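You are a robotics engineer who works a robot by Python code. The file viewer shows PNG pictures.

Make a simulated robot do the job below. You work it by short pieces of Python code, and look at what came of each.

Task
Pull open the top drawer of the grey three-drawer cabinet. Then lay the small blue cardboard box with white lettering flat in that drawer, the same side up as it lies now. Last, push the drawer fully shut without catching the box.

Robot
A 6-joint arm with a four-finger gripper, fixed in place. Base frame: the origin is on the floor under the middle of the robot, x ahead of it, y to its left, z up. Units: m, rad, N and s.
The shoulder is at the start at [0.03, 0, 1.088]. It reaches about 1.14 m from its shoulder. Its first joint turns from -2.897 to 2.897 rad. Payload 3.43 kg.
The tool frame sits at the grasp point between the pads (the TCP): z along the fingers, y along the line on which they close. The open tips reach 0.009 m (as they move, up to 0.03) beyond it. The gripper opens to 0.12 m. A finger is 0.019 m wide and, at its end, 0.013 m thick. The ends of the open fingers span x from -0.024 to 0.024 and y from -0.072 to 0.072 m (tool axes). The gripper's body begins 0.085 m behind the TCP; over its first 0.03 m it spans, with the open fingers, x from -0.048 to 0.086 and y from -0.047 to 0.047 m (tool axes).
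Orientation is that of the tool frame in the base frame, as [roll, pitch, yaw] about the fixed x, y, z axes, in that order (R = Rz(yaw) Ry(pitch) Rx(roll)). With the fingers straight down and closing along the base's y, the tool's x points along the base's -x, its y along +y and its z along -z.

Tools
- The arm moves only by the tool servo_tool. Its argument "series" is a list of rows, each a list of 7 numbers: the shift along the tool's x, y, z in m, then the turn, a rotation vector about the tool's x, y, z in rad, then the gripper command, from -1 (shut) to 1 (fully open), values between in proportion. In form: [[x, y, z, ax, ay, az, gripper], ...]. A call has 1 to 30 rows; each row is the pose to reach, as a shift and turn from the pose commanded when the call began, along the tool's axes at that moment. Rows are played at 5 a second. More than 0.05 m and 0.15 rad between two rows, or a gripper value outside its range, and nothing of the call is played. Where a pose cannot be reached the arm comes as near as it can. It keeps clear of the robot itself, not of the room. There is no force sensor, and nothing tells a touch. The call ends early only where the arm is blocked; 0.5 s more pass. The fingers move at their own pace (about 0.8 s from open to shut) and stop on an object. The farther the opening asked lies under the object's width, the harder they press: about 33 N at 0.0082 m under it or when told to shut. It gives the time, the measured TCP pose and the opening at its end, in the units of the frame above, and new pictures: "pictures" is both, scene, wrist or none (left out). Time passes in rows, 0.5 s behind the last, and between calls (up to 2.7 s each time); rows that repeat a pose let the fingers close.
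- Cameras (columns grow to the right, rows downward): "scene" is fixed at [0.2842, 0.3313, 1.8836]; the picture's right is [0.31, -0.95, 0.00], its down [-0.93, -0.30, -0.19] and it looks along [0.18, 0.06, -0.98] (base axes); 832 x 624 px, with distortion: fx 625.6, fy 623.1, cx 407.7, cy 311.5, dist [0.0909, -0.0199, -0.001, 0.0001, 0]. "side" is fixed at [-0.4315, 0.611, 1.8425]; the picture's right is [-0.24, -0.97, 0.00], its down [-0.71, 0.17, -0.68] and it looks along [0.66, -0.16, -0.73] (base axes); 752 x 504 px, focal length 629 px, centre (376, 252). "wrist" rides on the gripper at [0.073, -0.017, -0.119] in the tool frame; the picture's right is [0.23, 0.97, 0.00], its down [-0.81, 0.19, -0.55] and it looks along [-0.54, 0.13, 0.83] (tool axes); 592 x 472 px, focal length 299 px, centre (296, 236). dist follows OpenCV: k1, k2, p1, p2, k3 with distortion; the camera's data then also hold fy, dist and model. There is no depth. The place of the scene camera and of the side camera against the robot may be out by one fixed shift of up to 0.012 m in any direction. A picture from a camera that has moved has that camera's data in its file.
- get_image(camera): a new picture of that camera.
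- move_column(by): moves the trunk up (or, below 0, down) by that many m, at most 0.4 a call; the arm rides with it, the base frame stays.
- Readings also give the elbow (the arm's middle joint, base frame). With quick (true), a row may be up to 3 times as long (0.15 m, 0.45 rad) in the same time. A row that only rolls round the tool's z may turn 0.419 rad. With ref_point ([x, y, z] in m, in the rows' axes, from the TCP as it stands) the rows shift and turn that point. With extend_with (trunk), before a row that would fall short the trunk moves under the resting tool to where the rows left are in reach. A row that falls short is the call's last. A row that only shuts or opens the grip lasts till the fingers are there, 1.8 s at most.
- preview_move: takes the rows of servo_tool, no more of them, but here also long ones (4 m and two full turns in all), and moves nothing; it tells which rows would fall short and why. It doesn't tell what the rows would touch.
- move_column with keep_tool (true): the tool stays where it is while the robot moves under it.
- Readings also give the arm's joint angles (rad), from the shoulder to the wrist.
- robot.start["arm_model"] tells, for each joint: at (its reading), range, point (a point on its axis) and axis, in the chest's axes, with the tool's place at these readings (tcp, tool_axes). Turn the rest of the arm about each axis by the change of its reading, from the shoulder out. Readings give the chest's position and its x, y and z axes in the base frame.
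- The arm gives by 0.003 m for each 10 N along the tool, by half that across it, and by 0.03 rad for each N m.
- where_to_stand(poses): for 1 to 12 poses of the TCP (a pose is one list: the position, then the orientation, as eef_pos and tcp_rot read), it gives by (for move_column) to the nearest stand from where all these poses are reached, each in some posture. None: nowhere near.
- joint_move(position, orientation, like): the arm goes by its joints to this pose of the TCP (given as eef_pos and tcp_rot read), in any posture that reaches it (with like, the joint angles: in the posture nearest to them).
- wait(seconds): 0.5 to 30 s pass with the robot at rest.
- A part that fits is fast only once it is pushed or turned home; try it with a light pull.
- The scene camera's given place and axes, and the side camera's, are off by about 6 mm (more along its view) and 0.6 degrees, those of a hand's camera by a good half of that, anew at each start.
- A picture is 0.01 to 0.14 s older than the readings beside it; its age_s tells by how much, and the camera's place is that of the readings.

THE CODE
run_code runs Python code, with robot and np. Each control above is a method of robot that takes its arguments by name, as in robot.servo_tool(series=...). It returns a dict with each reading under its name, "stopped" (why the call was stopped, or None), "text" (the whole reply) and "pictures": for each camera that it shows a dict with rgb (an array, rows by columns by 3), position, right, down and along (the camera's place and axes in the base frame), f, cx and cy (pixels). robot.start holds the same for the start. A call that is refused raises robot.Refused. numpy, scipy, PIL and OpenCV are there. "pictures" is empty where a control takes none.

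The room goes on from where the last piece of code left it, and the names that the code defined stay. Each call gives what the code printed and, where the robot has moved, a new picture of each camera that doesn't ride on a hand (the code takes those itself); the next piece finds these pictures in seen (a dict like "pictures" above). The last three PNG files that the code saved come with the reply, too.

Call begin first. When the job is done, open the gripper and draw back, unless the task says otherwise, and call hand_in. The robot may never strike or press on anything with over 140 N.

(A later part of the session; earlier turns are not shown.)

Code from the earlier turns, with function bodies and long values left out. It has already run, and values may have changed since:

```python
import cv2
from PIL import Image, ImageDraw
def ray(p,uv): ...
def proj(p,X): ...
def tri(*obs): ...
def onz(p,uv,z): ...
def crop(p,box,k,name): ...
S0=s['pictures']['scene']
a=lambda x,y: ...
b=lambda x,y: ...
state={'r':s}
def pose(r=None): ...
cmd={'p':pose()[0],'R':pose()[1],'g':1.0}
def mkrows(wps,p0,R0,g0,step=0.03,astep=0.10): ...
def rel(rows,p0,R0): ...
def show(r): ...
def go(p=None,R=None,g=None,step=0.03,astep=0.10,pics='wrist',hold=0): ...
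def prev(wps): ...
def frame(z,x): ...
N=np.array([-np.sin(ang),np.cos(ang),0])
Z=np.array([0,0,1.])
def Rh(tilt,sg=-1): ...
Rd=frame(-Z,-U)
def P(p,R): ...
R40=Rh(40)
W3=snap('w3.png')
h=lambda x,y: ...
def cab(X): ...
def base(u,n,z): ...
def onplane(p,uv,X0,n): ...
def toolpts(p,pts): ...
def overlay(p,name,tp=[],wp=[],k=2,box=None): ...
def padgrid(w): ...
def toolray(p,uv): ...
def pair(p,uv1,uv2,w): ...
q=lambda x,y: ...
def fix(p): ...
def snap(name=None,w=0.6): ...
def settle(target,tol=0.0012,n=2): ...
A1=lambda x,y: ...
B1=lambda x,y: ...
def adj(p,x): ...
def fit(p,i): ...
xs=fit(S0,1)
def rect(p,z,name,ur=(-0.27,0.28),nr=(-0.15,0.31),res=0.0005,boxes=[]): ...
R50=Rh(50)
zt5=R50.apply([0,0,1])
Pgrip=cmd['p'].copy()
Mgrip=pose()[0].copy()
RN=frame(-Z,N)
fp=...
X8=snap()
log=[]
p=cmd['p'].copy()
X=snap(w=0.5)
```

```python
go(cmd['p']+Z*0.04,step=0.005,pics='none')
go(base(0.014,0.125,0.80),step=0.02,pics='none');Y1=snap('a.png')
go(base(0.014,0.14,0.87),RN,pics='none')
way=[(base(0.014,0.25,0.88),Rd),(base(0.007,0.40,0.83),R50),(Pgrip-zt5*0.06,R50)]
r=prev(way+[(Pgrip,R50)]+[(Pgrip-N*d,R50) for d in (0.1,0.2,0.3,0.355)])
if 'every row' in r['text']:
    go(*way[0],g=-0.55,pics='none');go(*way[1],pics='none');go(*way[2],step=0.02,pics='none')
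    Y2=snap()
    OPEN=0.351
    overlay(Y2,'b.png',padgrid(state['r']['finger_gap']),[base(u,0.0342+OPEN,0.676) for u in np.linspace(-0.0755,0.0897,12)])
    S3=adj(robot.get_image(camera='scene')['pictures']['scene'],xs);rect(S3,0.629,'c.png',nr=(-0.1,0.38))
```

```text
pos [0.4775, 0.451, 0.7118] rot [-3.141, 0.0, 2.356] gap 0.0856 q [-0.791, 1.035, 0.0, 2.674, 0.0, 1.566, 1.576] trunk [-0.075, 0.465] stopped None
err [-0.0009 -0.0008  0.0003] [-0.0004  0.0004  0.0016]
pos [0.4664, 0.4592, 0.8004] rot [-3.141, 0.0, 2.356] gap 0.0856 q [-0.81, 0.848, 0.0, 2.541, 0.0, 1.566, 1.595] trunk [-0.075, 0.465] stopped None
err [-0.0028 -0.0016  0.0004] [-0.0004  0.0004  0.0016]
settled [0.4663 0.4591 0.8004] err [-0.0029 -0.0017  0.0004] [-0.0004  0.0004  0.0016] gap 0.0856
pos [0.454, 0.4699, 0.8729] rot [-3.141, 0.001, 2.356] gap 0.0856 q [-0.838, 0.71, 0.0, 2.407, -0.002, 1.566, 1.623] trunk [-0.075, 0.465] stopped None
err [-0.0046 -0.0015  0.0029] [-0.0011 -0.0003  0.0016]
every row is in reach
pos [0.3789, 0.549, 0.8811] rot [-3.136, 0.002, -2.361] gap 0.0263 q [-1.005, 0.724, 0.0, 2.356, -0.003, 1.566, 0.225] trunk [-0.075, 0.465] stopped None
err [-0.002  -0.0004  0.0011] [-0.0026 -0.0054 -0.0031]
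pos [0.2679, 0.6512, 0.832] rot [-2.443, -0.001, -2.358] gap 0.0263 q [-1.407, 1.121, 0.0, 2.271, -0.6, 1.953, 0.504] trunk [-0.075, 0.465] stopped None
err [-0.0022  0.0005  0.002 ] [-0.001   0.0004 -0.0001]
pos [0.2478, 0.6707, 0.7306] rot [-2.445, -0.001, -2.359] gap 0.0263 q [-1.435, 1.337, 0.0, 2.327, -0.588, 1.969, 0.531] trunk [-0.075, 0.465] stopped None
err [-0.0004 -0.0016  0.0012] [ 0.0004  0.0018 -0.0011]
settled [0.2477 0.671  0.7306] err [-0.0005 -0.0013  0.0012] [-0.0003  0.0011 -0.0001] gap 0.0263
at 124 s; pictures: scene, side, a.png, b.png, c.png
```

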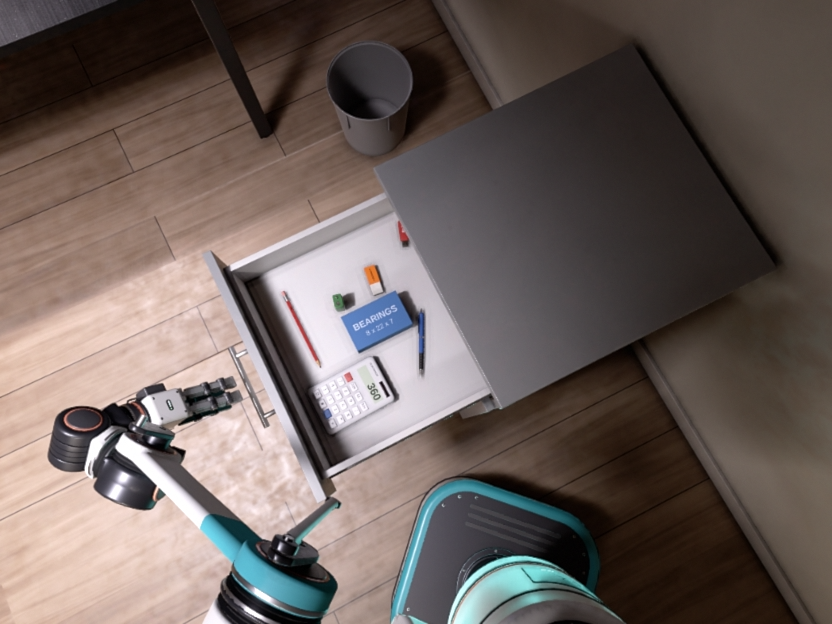

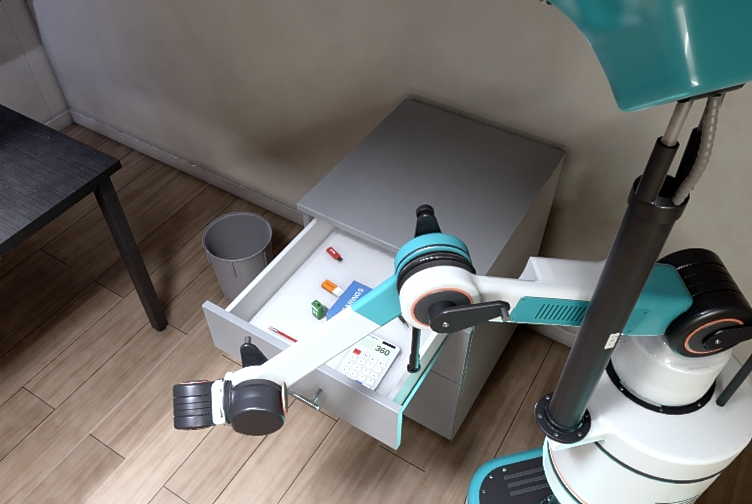

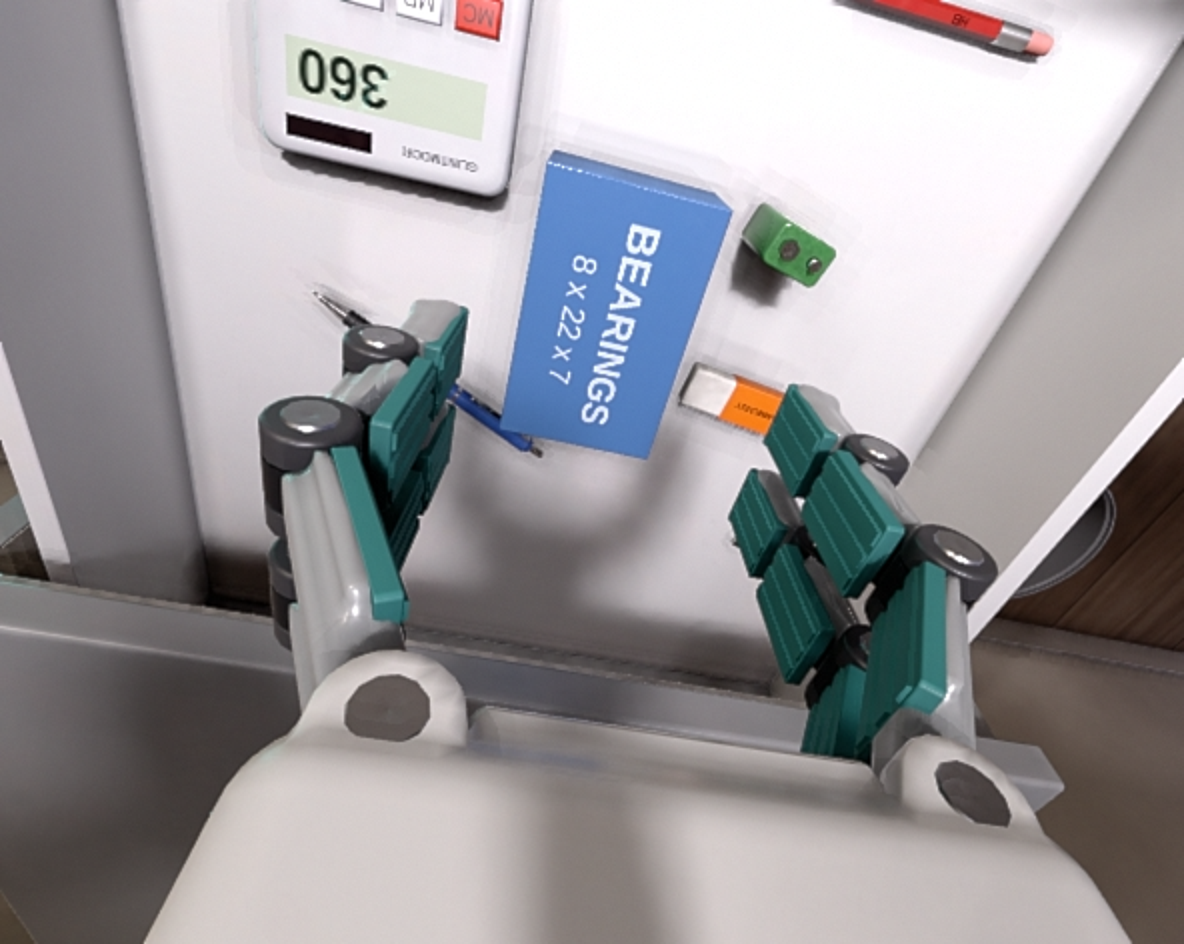

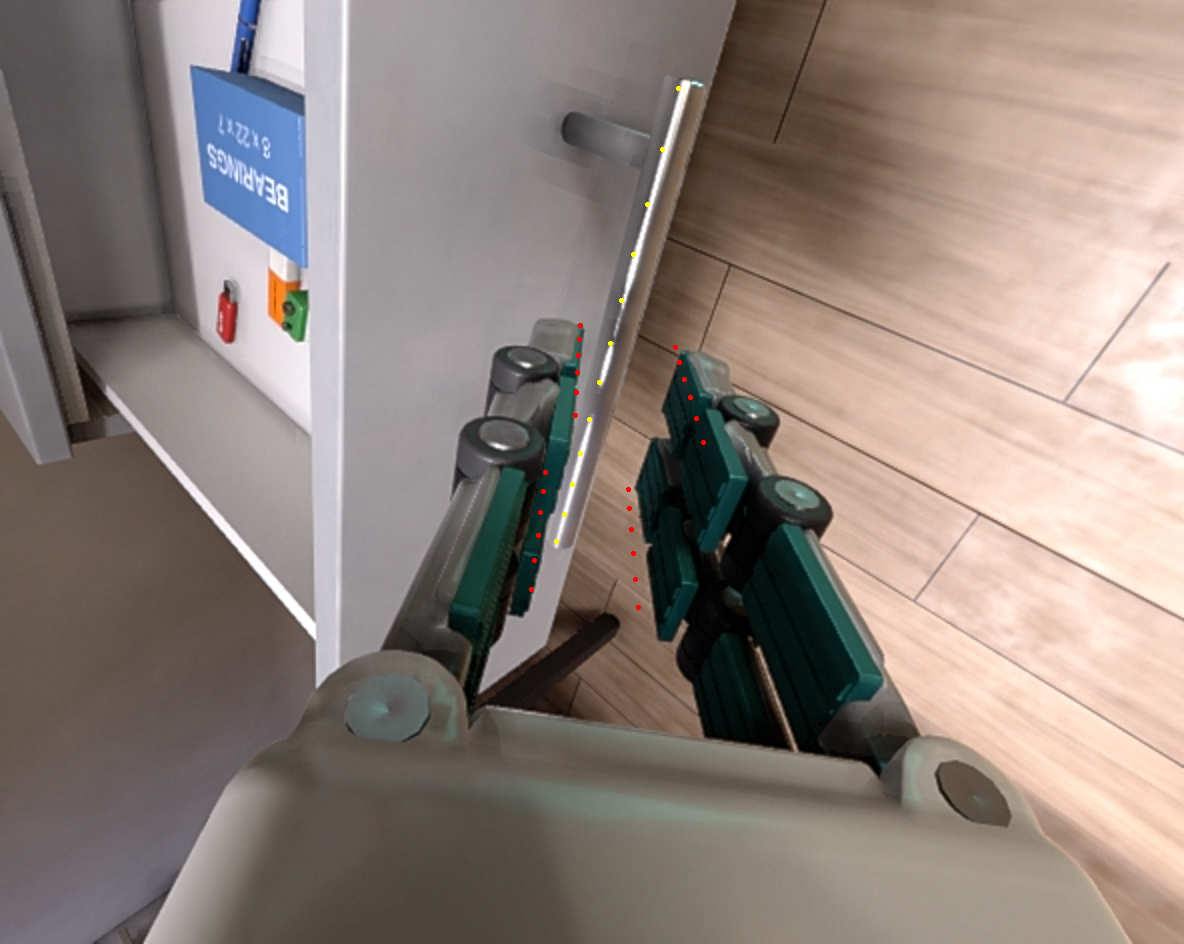

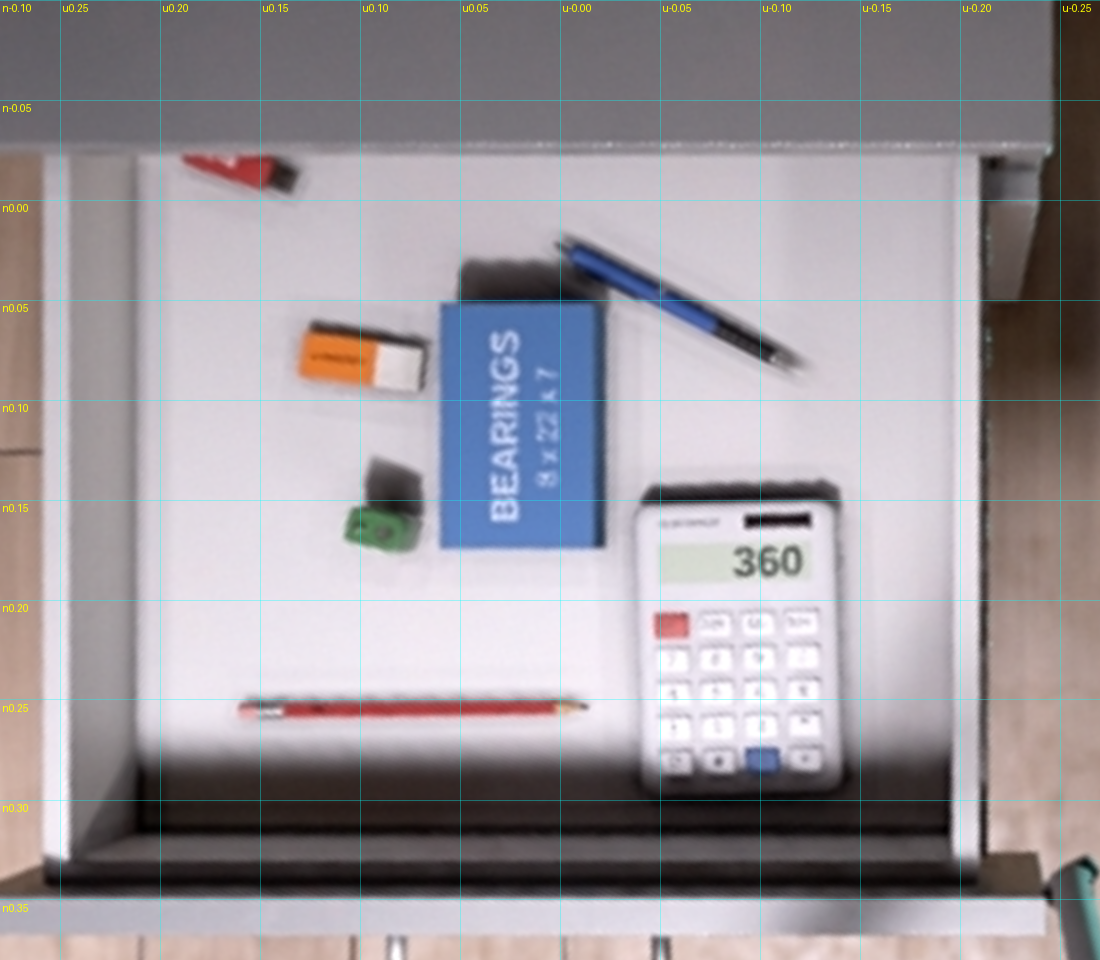

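```python
go(Pgrip-zt5*0.025,step=0.008,pics='none')
go(Pgrip+N*0.0005,step=0.005,pics='none')
Y3=snap();overlay(Y3,'a.png',padgrid(state['r']['finger_gap']),[base(u,0.0342+OPEN,0.676) for u in np.linspace(-0.0755,0.0897,12)])
print(cab(Y3['pose'][0]),cab(Mgrip))
```

```text
pos [0.2625, 0.6564, 0.7031] rot [-2.443, -0.002, -2.359] gap 0.0263 q [-1.414, 1.37, 0.0, 2.381, -0.595, 1.957, 0.511] trunk [-0.075, 0.465] stopped None
err [-0.0015  0.0001  0.0005] [-0.0017  0.0011 -0.0011]
pos [0.2736, 0.6456, 0.6845] rot [-2.443, -0.001, -2.357] gap 0.0263 q [-1.396, 1.391, 0.0, 2.419, -0.6, 1.946, 0.496] trunk [-0.075, 0.465] stopped None
err [-0.0014  0.0003  0.0011] [-0.001   0.0004  0.0009]
settled [0.2739 0.6453 0.685 ] err [-0.0011  0.      0.0016] [-0.001   0.0004  0.0009] gap 0.0263
[0.0059 0.3935 0.685 ] [0.0049 0.3931 0.6848]
at 128 s; pictures: scene, side, a.png
```

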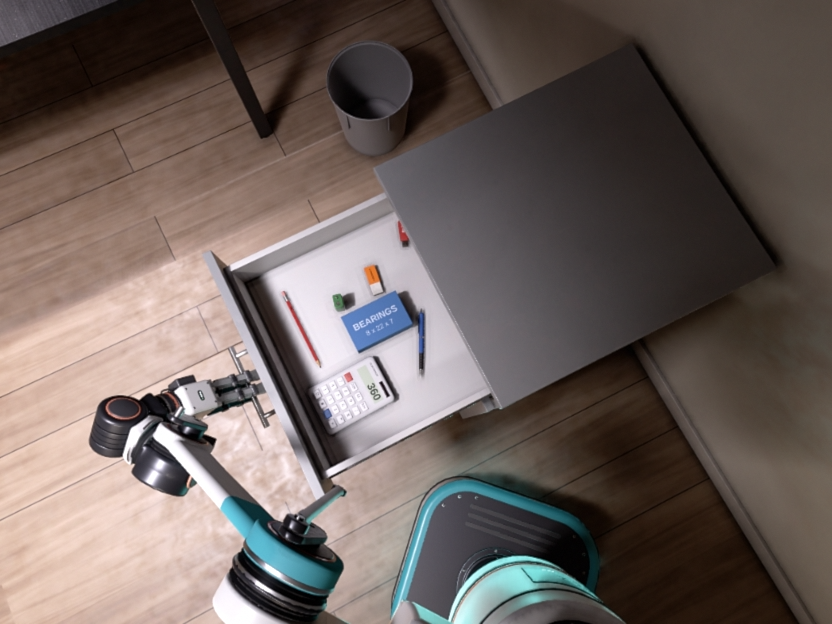

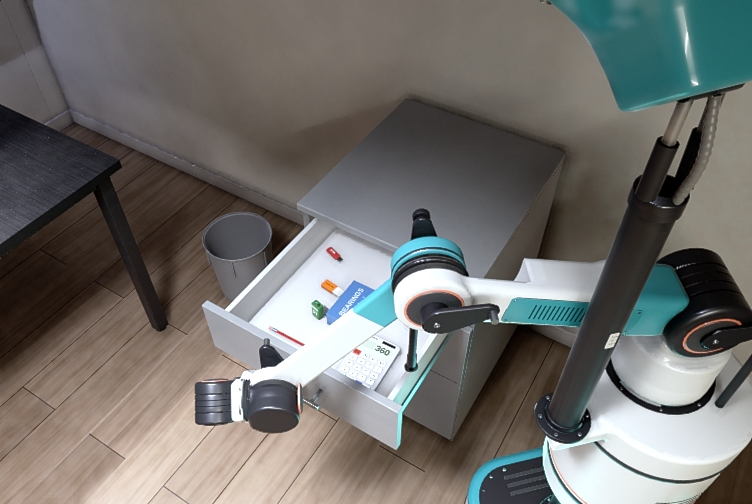

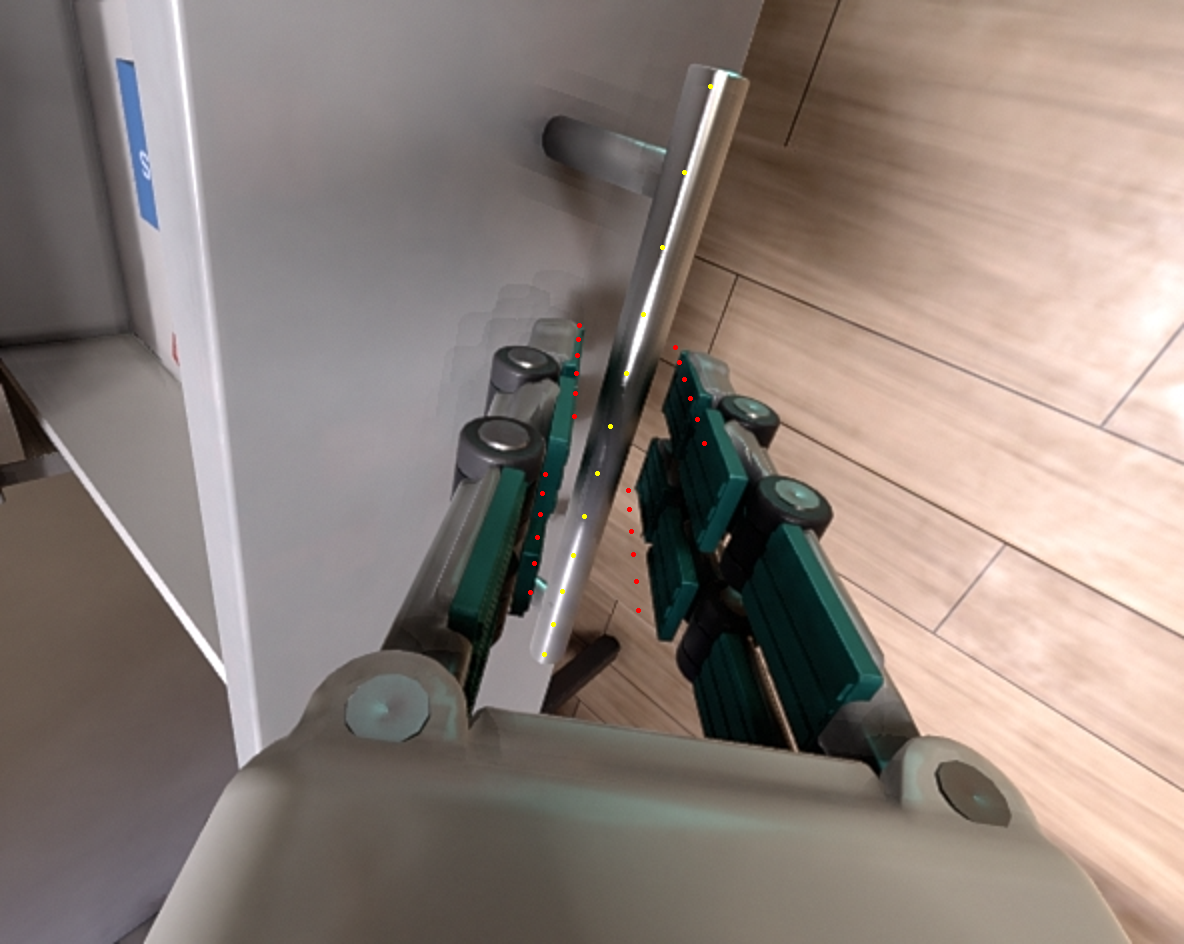

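```python
def smooth(p1,n=30):
    p0=cmd['p'].copy();rows=[(p0+(p1-p0)*(1-np.cos(np.pi*i/n))/2,cmd['R'],cmd['g']) for i in range(1,n+1)]
    r=robot.servo_tool(series=rel(rows,cmd['p'],cmd['R']),pictures='none');state['r']=r
    if r['stopped']: print(r['text']);cmd['p'],cmd['R']=pose(r)
    else: cmd['p']=np.array(p1)
    show(r);print('cab',cab(pose(r)[0]),'cmd',cab(cmd['p']));return r
go(g=-1,hold=2,pics='none');Pc=cmd['p'].copy();Mc=pose()[0].copy()
r=smooth(Pc-N*0.15)
Y4=snap('a.png')
```

```text
pos [0.2746, 0.6449, 0.6853] rot [-2.441, -0.004, -2.358] gap 0.0113 q [-1.396, 1.393, 0.0, 2.416, -0.602, 1.948, 0.494] trunk [-0.075, 0.465] stopped None
err [-0.0004 -0.0004  0.0019] [-0.0046  0.0011 -0.0001]
pos [0.3783, 0.54, 0.6843] rot [-2.447, 0.0, -2.355] gap 0.0113 q [-1.218, 1.278, 0.0, 2.621, -0.648, 1.84, 0.344] trunk [-0.075, 0.465] stopped None
cab [0.0055 0.2452 0.6843] cmd [0.0067 0.2427 0.6834]
settled [0.3783 0.5399 0.6843] err [-0.0026  0.0009  0.0009] [0.0025 0.0025 0.0029] gap 0.0113
at 135 s; pictures: scene, side, a.png
```

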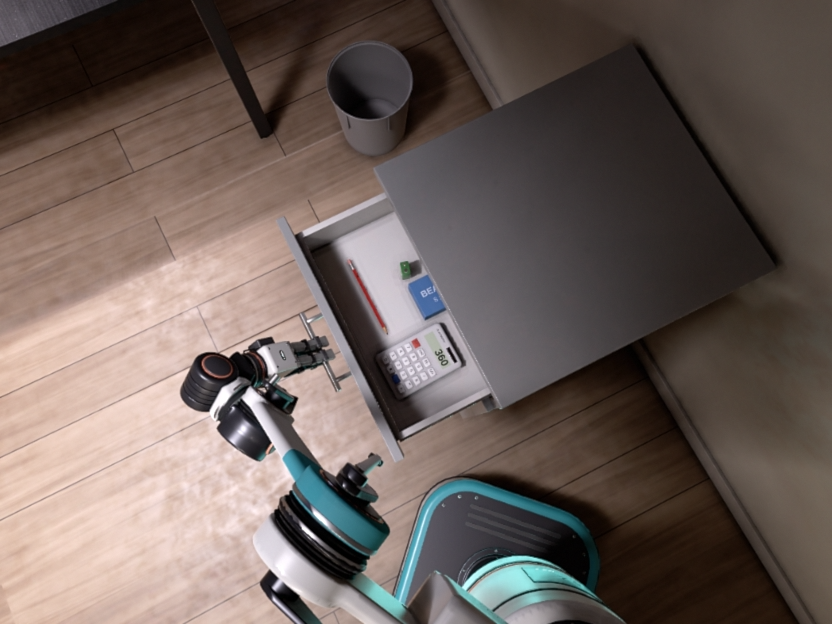

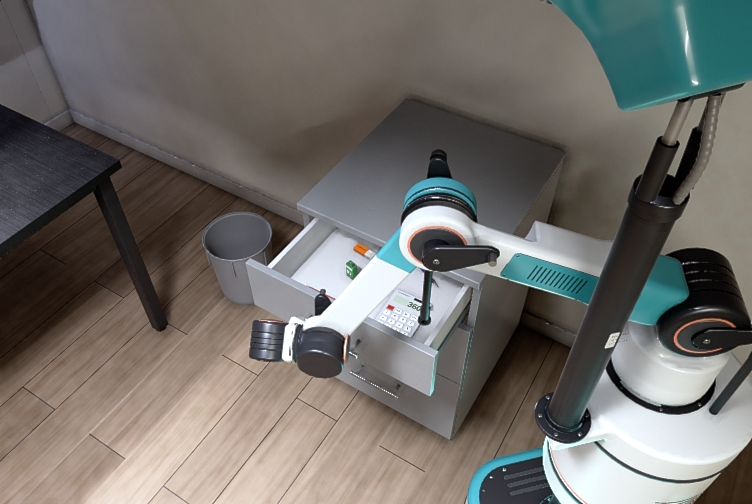

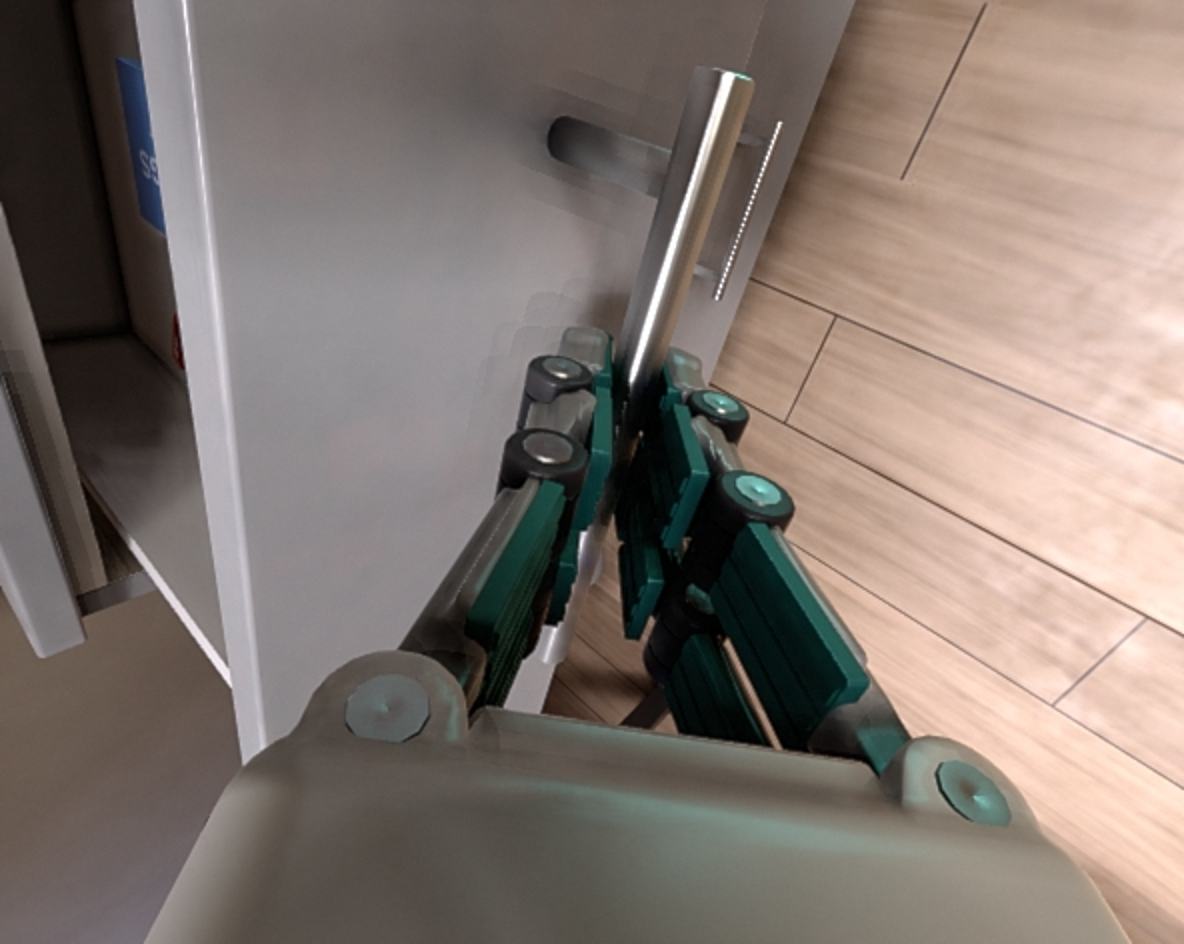

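```python
r=smooth(Pc-N*0.338)
Y5=snap('a.png')
last=cab(Y5['pose'][0])[1]
if not r['stopped']:
  for d in np.arange(0.341,0.3601,0.003):
    go(Pc-N*d,step=0.001,pics='none');r=robot.wait(seconds=0.5);state['r']=r
    n_=cab(pose(r)[0])[1];print('== cmd n',cab(cmd['p'])[1],'meas n',n_,'step',round(last-n_,4));
    if n_-cab(cmd['p'])[1]>0.0055: break
    last=n_
Y6=snap('b.png')
```

```text
pos [0.5125, 0.4064, 0.6846] rot [-2.446, 0.0, -2.356] gap 0.0113 q [-0.948, 1.22, 0.0, 2.761, -0.689, 1.67, 0.126] trunk [-0.075, 0.465] stopped None
cab [0.0063 0.0559 0.6846] cmd [0.0067 0.0547 0.6834]
settled [0.5126 0.4063 0.6846] err [-0.001   0.0004  0.0012] [0.0018 0.0018 0.0019] gap 0.0113
pos [0.5144, 0.4043, 0.685] rot [-2.446, 0.0, -2.356] gap 0.0113 q [-0.942, 1.218, 0.0, 2.763, -0.689, 1.667, 0.122] trunk [-0.075, 0.465] stopped None
err [-0.0013  0.0006  0.0016] [0.0018 0.0018 0.0019]
== cmd n 0.0517 meas n 0.0529 step 0.0028
pos [0.5172, 0.4025, 0.685] rot [-2.446, 0.0, -2.356] gap 0.0113 q [-0.939, 1.218, 0.0, 2.765, -0.691, 1.663, 0.12] trunk [-0.075, 0.465] stopped None
err [-0.0006  0.0009  0.0016] [0.0018 0.0018 0.0019]
== cmd n 0.0487 meas n 0.0497 step 0.0032
pos [0.5203, 0.4001, 0.6843] rot [-2.446, 0.0, -2.356] gap 0.0113 q [-0.932, 1.218, 0.0, 2.765, -0.691, 1.66, 0.115] trunk [-0.075, 0.465] stopped None
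err [0.0003 0.0006 0.0009] [0.0018 0.0018 0.0019]
== cmd n 0.0457 meas n 0.0458 step 0.0039
pos [0.5218, 0.3971, 0.6851] rot [-2.446, 0.001, -2.356] gap 0.0113 q [-0.927, 1.218, 0.0, 2.766, -0.693, 1.656, 0.11] trunk [-0.075, 0.465] stopped None
err [-0.0003 -0.0003  0.0017] [0.0025 0.0011 0.0019]
== cmd n 0.0427 meas n 0.0427 step 0.0031
pos [0.524, 0.3959, 0.6843] rot [-2.446, 0.002, -2.354] gap 0.0113 q [-0.923, 1.216, 0.0, 2.766, -0.693, 1.655, 0.108] trunk [-0.075, 0.465] stopped None
err [-0.0002  0.0007  0.0009] [0.0032 0.0004 0.0039]
== cmd n 0.0397 meas n 0.0403 step 0.0024
pos [0.5245, 0.3954, 0.6843] rot [-2.446, 0.002, -2.354] gap 0.0113 q [-0.922, 1.216, 0.0, 2.768, -0.691, 1.653, 0.106] trunk [-0.075, 0.465] stopped None
err [-0.0018  0.0023  0.0009] [0.0032 0.0004 0.0039]
== cmd n 0.0367 meas n 0.0396 step 0.0007
pos [0.5245, 0.3954, 0.6844] rot [-2.446, 0.0, -2.355] gap 0.0113 q [-0.92, 1.216, 0.0, 2.768, -0.689, 1.651, 0.106] trunk [-0.075, 0.465] stopped None
err [-0.0039  0.0044  0.001 ] [0.0018 0.0018 0.0029]
== cmd n 0.0337 meas n 0.0396 step 0.0
settled [0.5245 0.3954 0.6844] err [-0.0039  0.0044  0.001 ] [0.0032 0.0032 0.0029] gap 0.0113
at 153 s; pictures: scene, side, a.png, b.png
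```

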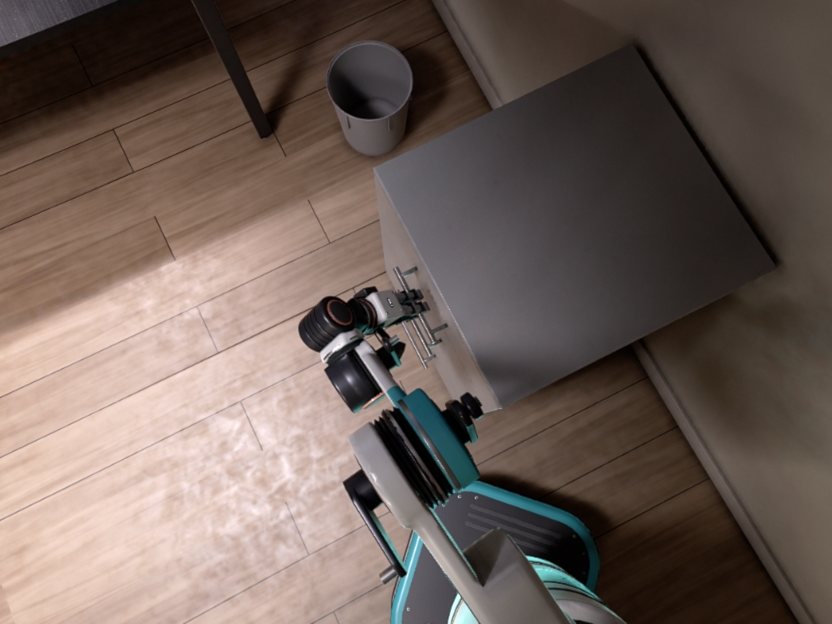

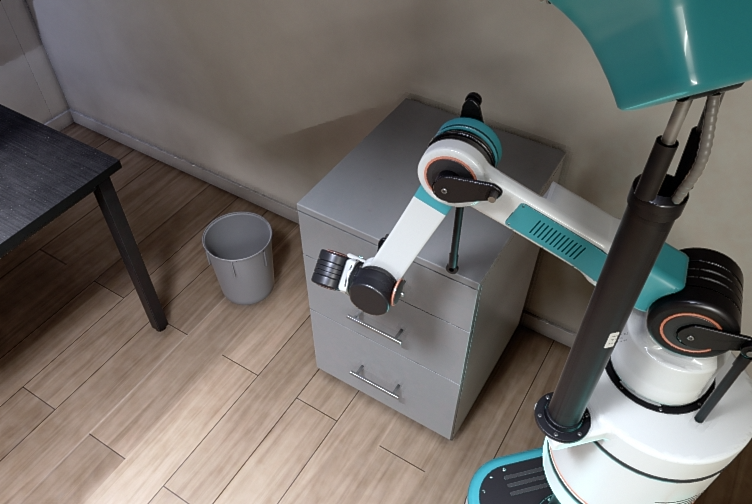

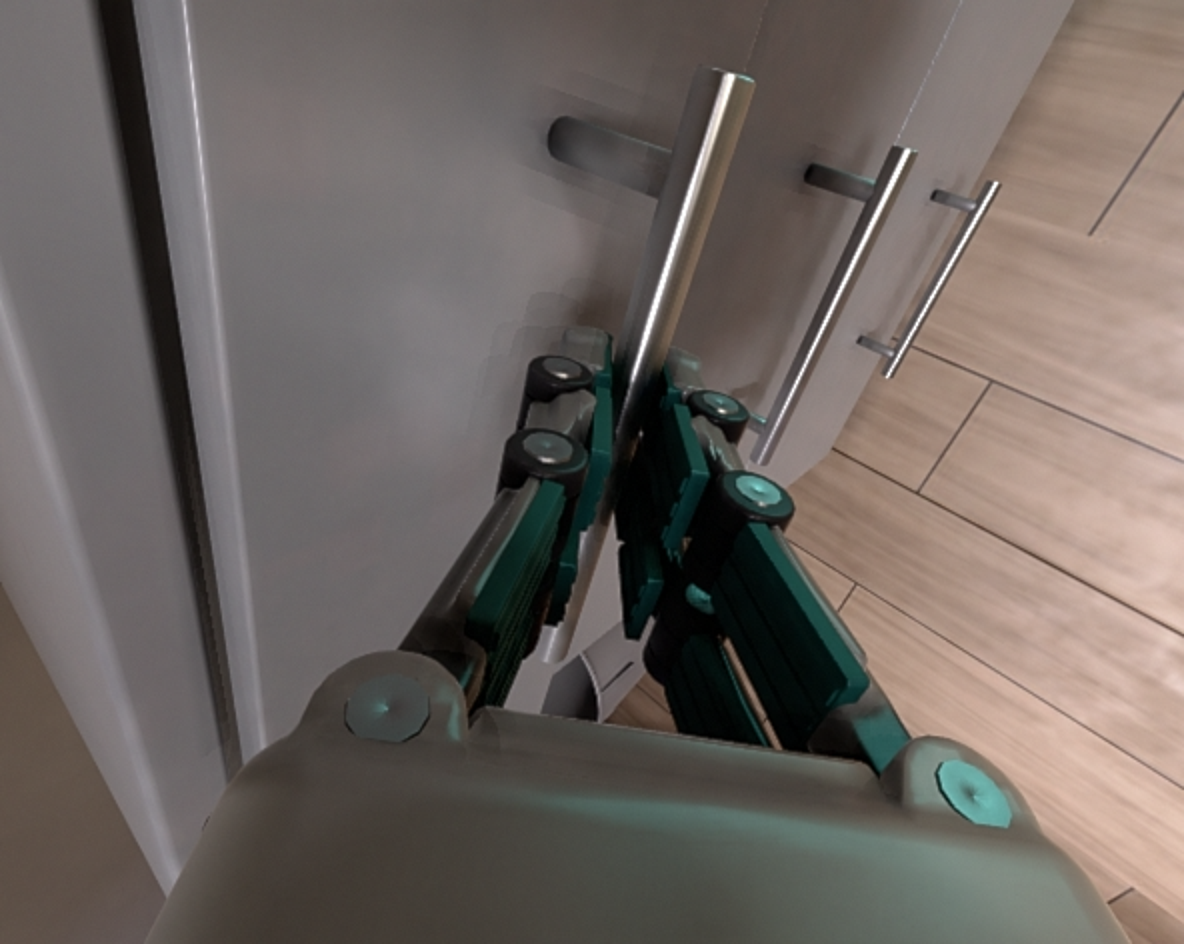

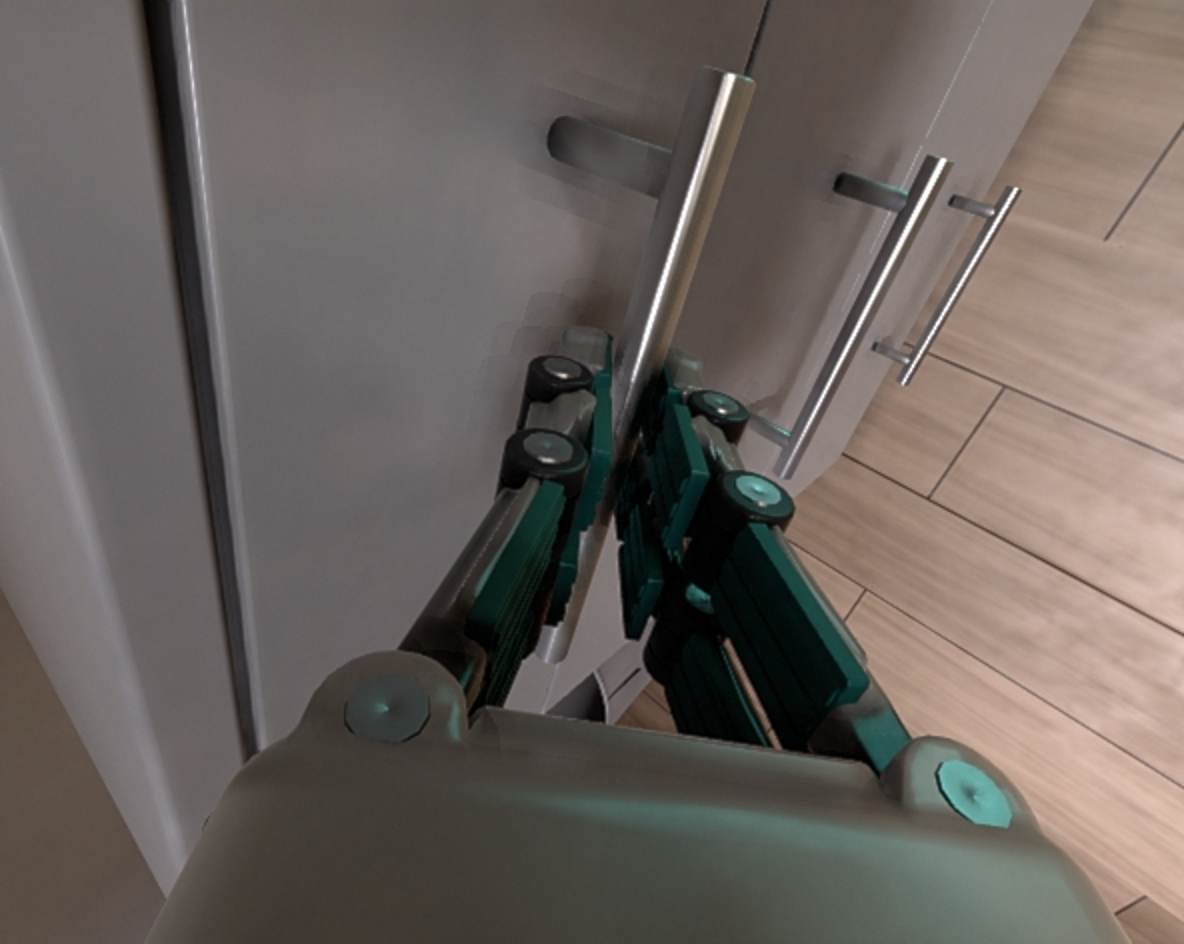

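```python
go(cmd['p']+N*0.005,step=0.002,pics='none')
go(g=-0.58,hold=2,pics='none')
Y7=snap()
go(cmd['p']-zt5*0.06,step=0.008,pics='none')
go(W3['pose'][0],R40,pics='none');go(g=1,hold=2,pics='none');settle(W3['pose'][0])
Y8=snap()
overlay(Y8,'a.png',[],[base(u,0.0342,0.676) for u in np.linspace(-0.0755,0.0897,12)])
im=np.concatenate([W3['rgb'],Y8['rgb']],1);Image.fromarray(im).resize((1776,708),Image.BICUBIC).save('b.png')
Sf=robot.get_image(camera='scene')['pictures']['scene']
im=np.concatenate([S0['rgb'][150:420,360:520],Sf['rgb'][150:420,360:520]],1);Image.fromarray(im).resize((1280,1080),Image.BICUBIC).save('c.png')
```

```text
pos [0.5245, 0.3954, 0.6843] rot [-2.448, 0.0, -2.355] gap 0.0113 q [-0.922, 1.216, 0.0, 2.768, -0.689, 1.653, 0.106] trunk [-0.075, 0.465] stopped None
err [-0.0004  0.0009  0.0009] [0.0032 0.0032 0.0029]
pos [0.5233, 0.3942, 0.6853] rot [-2.446, 0.0, -2.355] gap 0.0251 q [-0.92, 1.216, 0.0, 2.77, -0.689, 1.653, 0.105] trunk [-0.075, 0.465] stopped None
err [-0.0016 -0.0003  0.0019] [0.0018 0.0018 0.0029]
settled [0.5233 0.3943 0.6853] err [-0.0016 -0.0002  0.0019] [0.0018 0.0018 0.0029] gap 0.0251
pos [0.4968, 0.4221, 0.7299] rot [-2.448, 0.0, -2.355] gap 0.0251 q [-0.979, 1.122, 0.0, 2.707, -0.684, 1.691, 0.152] trunk [-0.075, 0.465] stopped None
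err [-0.0009  0.0002  0.0005] [0.0032 0.0032 0.0029]
pos [0.4679, 0.443, 0.7603] rot [-2.27, 0.005, -2.354] gap 0.0251 q [-1.082, 1.133, 0.0, 2.684, -0.852, 1.787, 0.201] trunk [-0.075, 0.465] stopped None
err [-0.0002  0.0013  0.0015] [ 0.0043 -0.0028  0.0039]
pos [0.4677, 0.4431, 0.7602] rot [-2.267, 0.001, -2.362] gap 0.1196 q [-1.08, 1.136, 0.0, 2.679, -0.852, 1.798, 0.201] trunk [-0.075, 0.465] stopped None
err [-0.0004  0.0014  0.0014] [-0.0007 -0.0021 -0.0041]
pos [0.4679, 0.4406, 0.7569] rot [-2.267, 0.001, -2.362] gap 0.1196 q [-1.079, 1.14, 0.0, 2.688, -0.852, 1.796, 0.201] trunk [-0.075, 0.465] stopped None
err [-0.0006  0.0003 -0.0005] [-0.0007 -0.0021 -0.0041]
pos [0.4677, 0.4424, 0.761] rot [-2.267, 0.001, -2.362] gap 0.1196 q [-1.08, 1.136, 0.0, 2.683, -0.852, 1.796, 0.201] trunk [-0.075, 0.465] stopped None
err [-0.0009  0.001   0.0017] [-0.0007 -0.0021 -0.0041]
settled [0.4676 0.4423 0.761 ] err [-0.001   0.0009  0.0017] [-0.0007 -0.0021 -0.0041] gap 0.1196
at 162 s; pictures: scene, side, a.png, b.png, c.png
```

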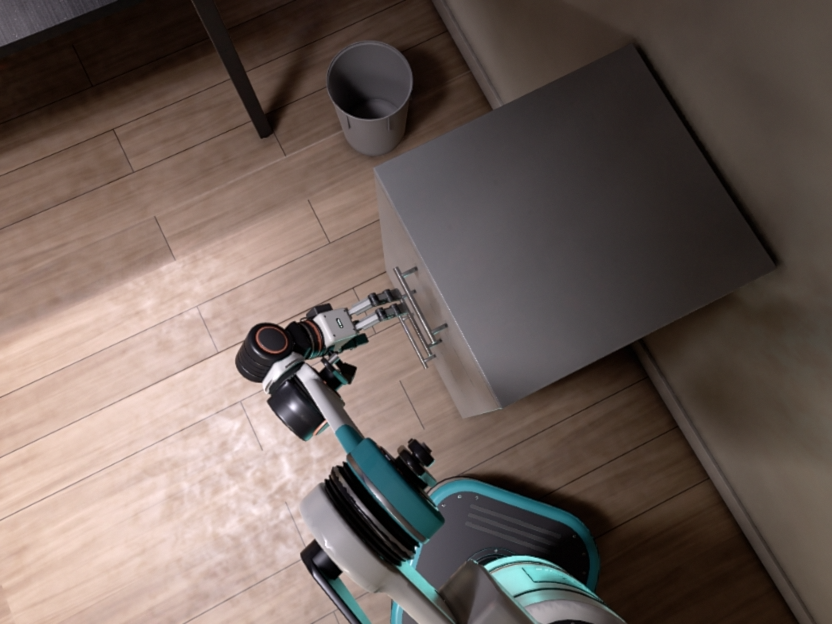

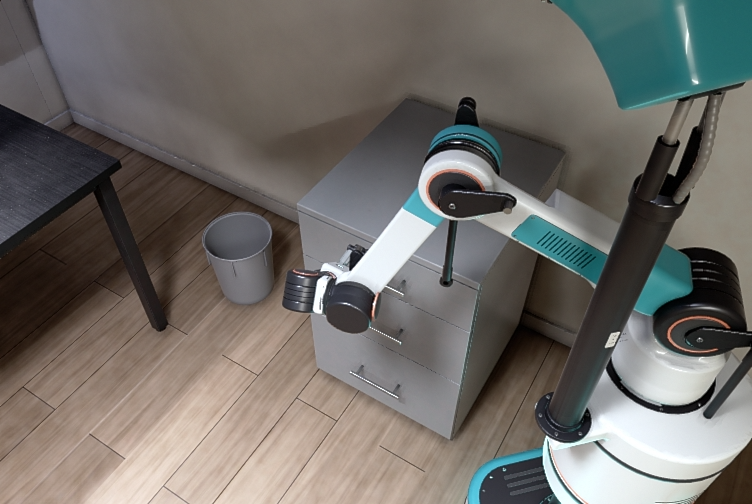

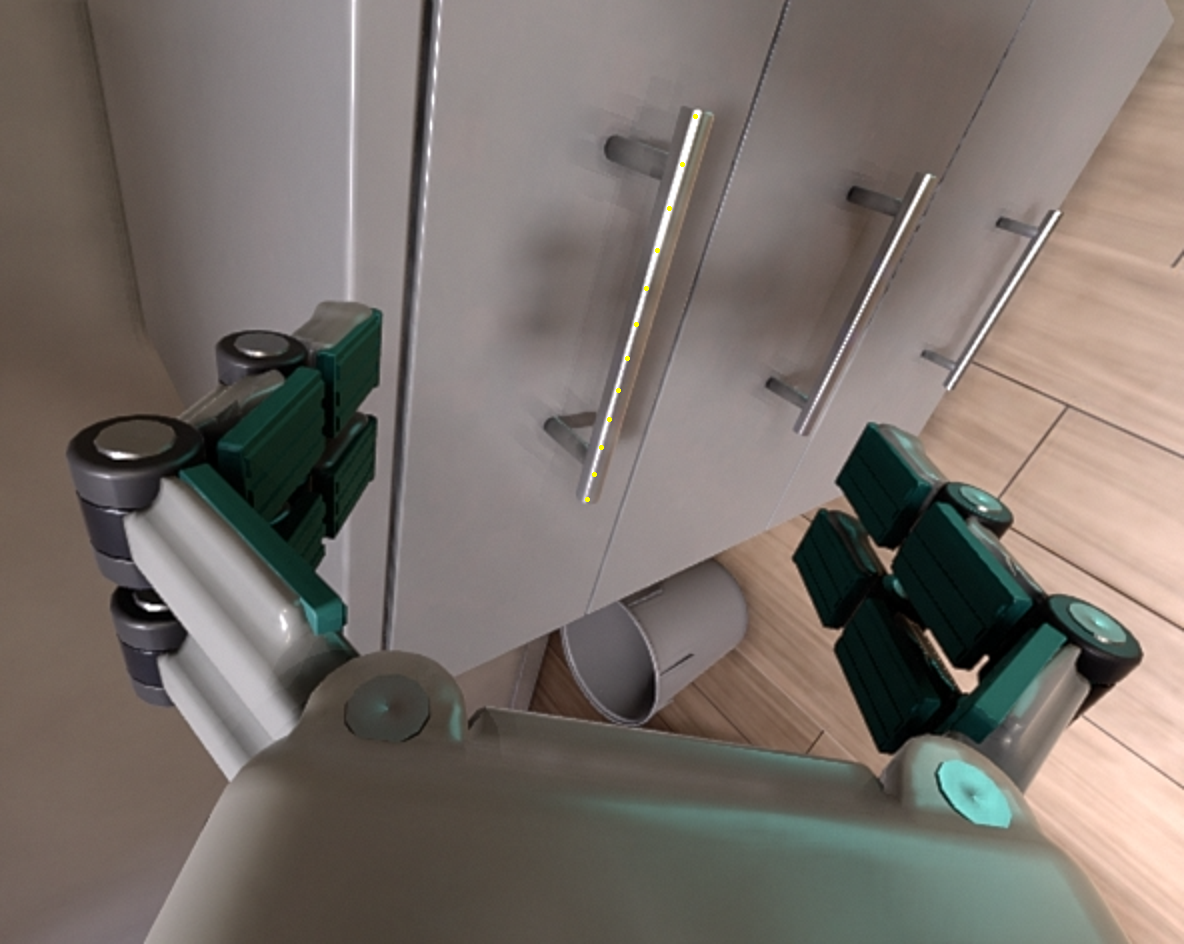

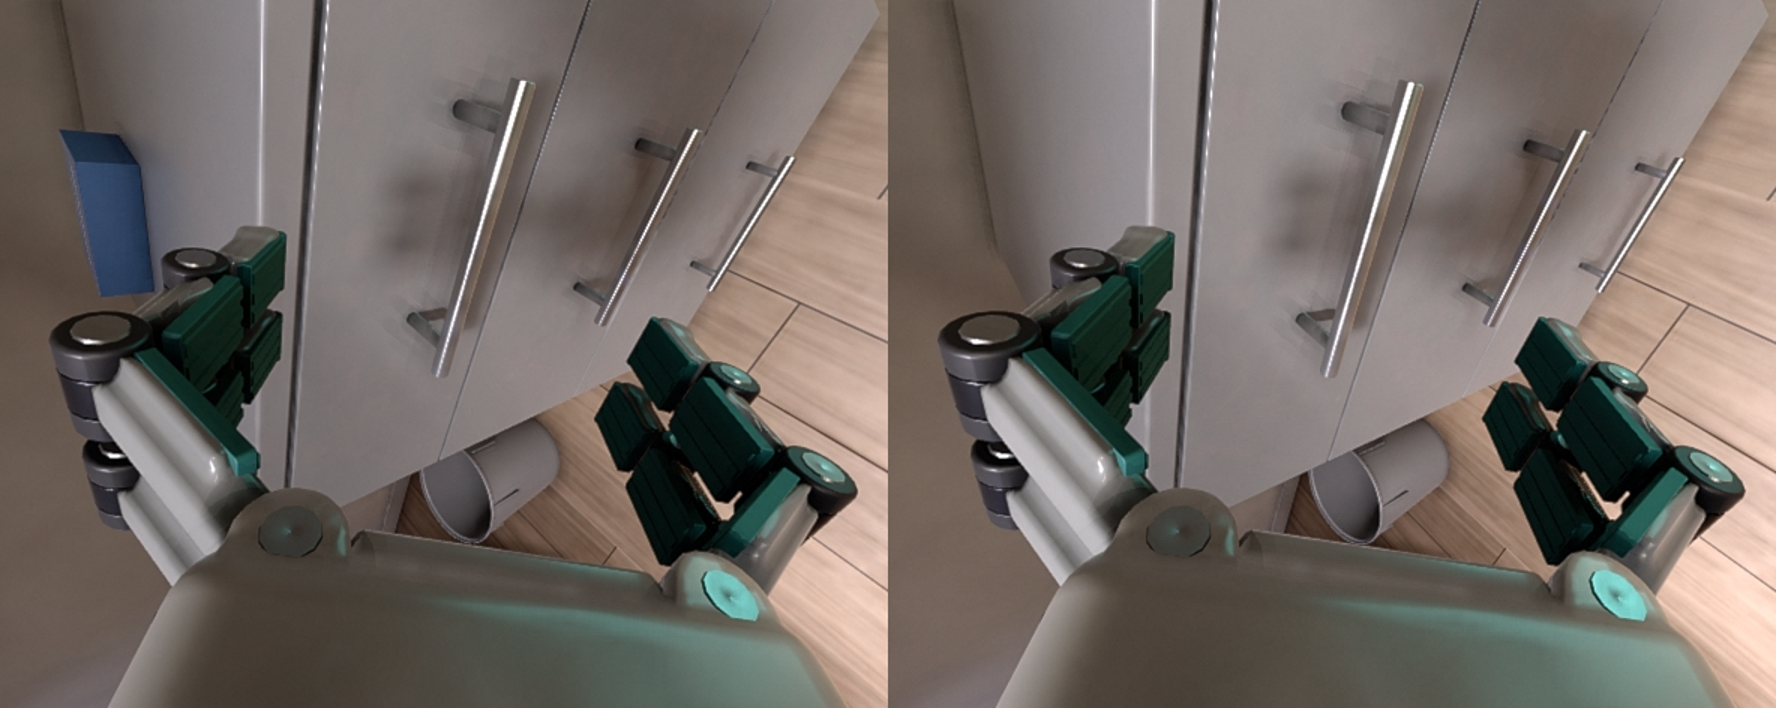

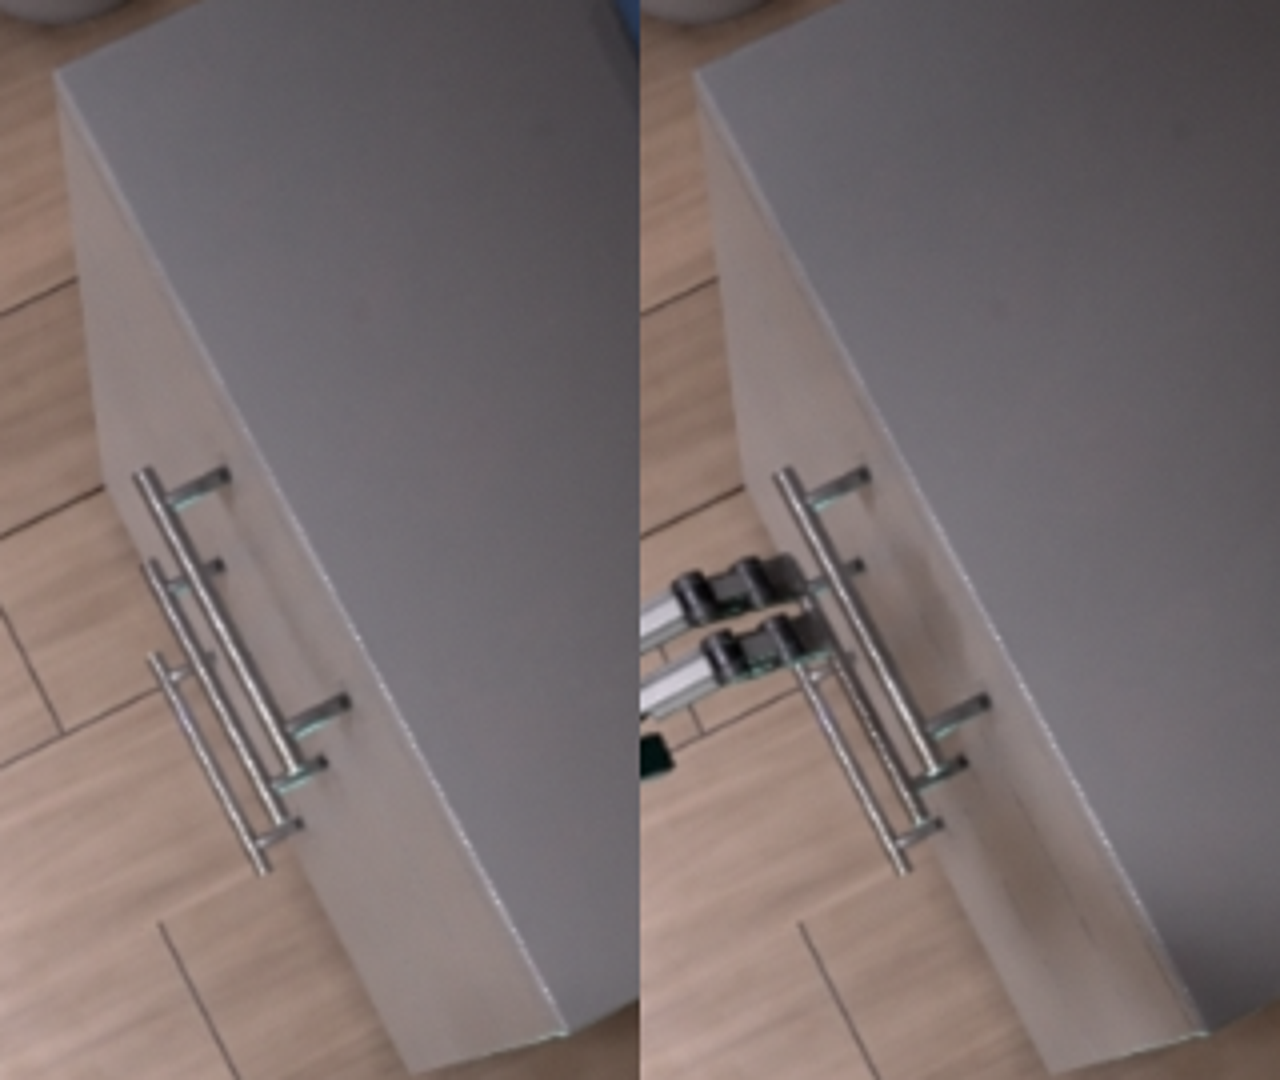

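```python
tgt=base(0.007,0.25,0.88)
r=prev([(tgt,R50)])
if 'every row' in r['text']: go(tgt,R50,pics='none')
robot.wait(seconds=3)
Y9=snap()
overlay(Y9,'a.png',[],[base(u,0.0342,0.676) for u in np.linspace(-0.0755,0.0897,12)])
Sf=robot.get_image(camera='scene')['pictures']['scene']
f=lambda p:cv2.cvtColor(p['rgb'][260:300,388:420],cv2.COLOR_RGB2GRAY).astype(np.float32)
print('handle shift px',cv2.phaseCorrelate(f(S0),f(Sf)))
```

```text
every row is in reach
pos [0.3728, 0.5451, 0.8807] rot [-2.444, 0.007, -2.361] gap 0.1196 q [-1.23, 0.897, 0.0, 2.377, -0.649, 1.847, 0.361] trunk [-0.075, 0.465] stopped None
err [-0.0032  0.0007  0.0007] [ 0.0053 -0.0046 -0.0031]
settled [0.3732 0.5449 0.8805] err [-0.0028  0.0005  0.0005] [ 0.0039 -0.0074 -0.0041] gap 0.1196
handle shift px ((-0.04342583358831931, 0.1410185067849241), 0.962718452885747)
at 168 s; pictures: scene, side, a.png
```

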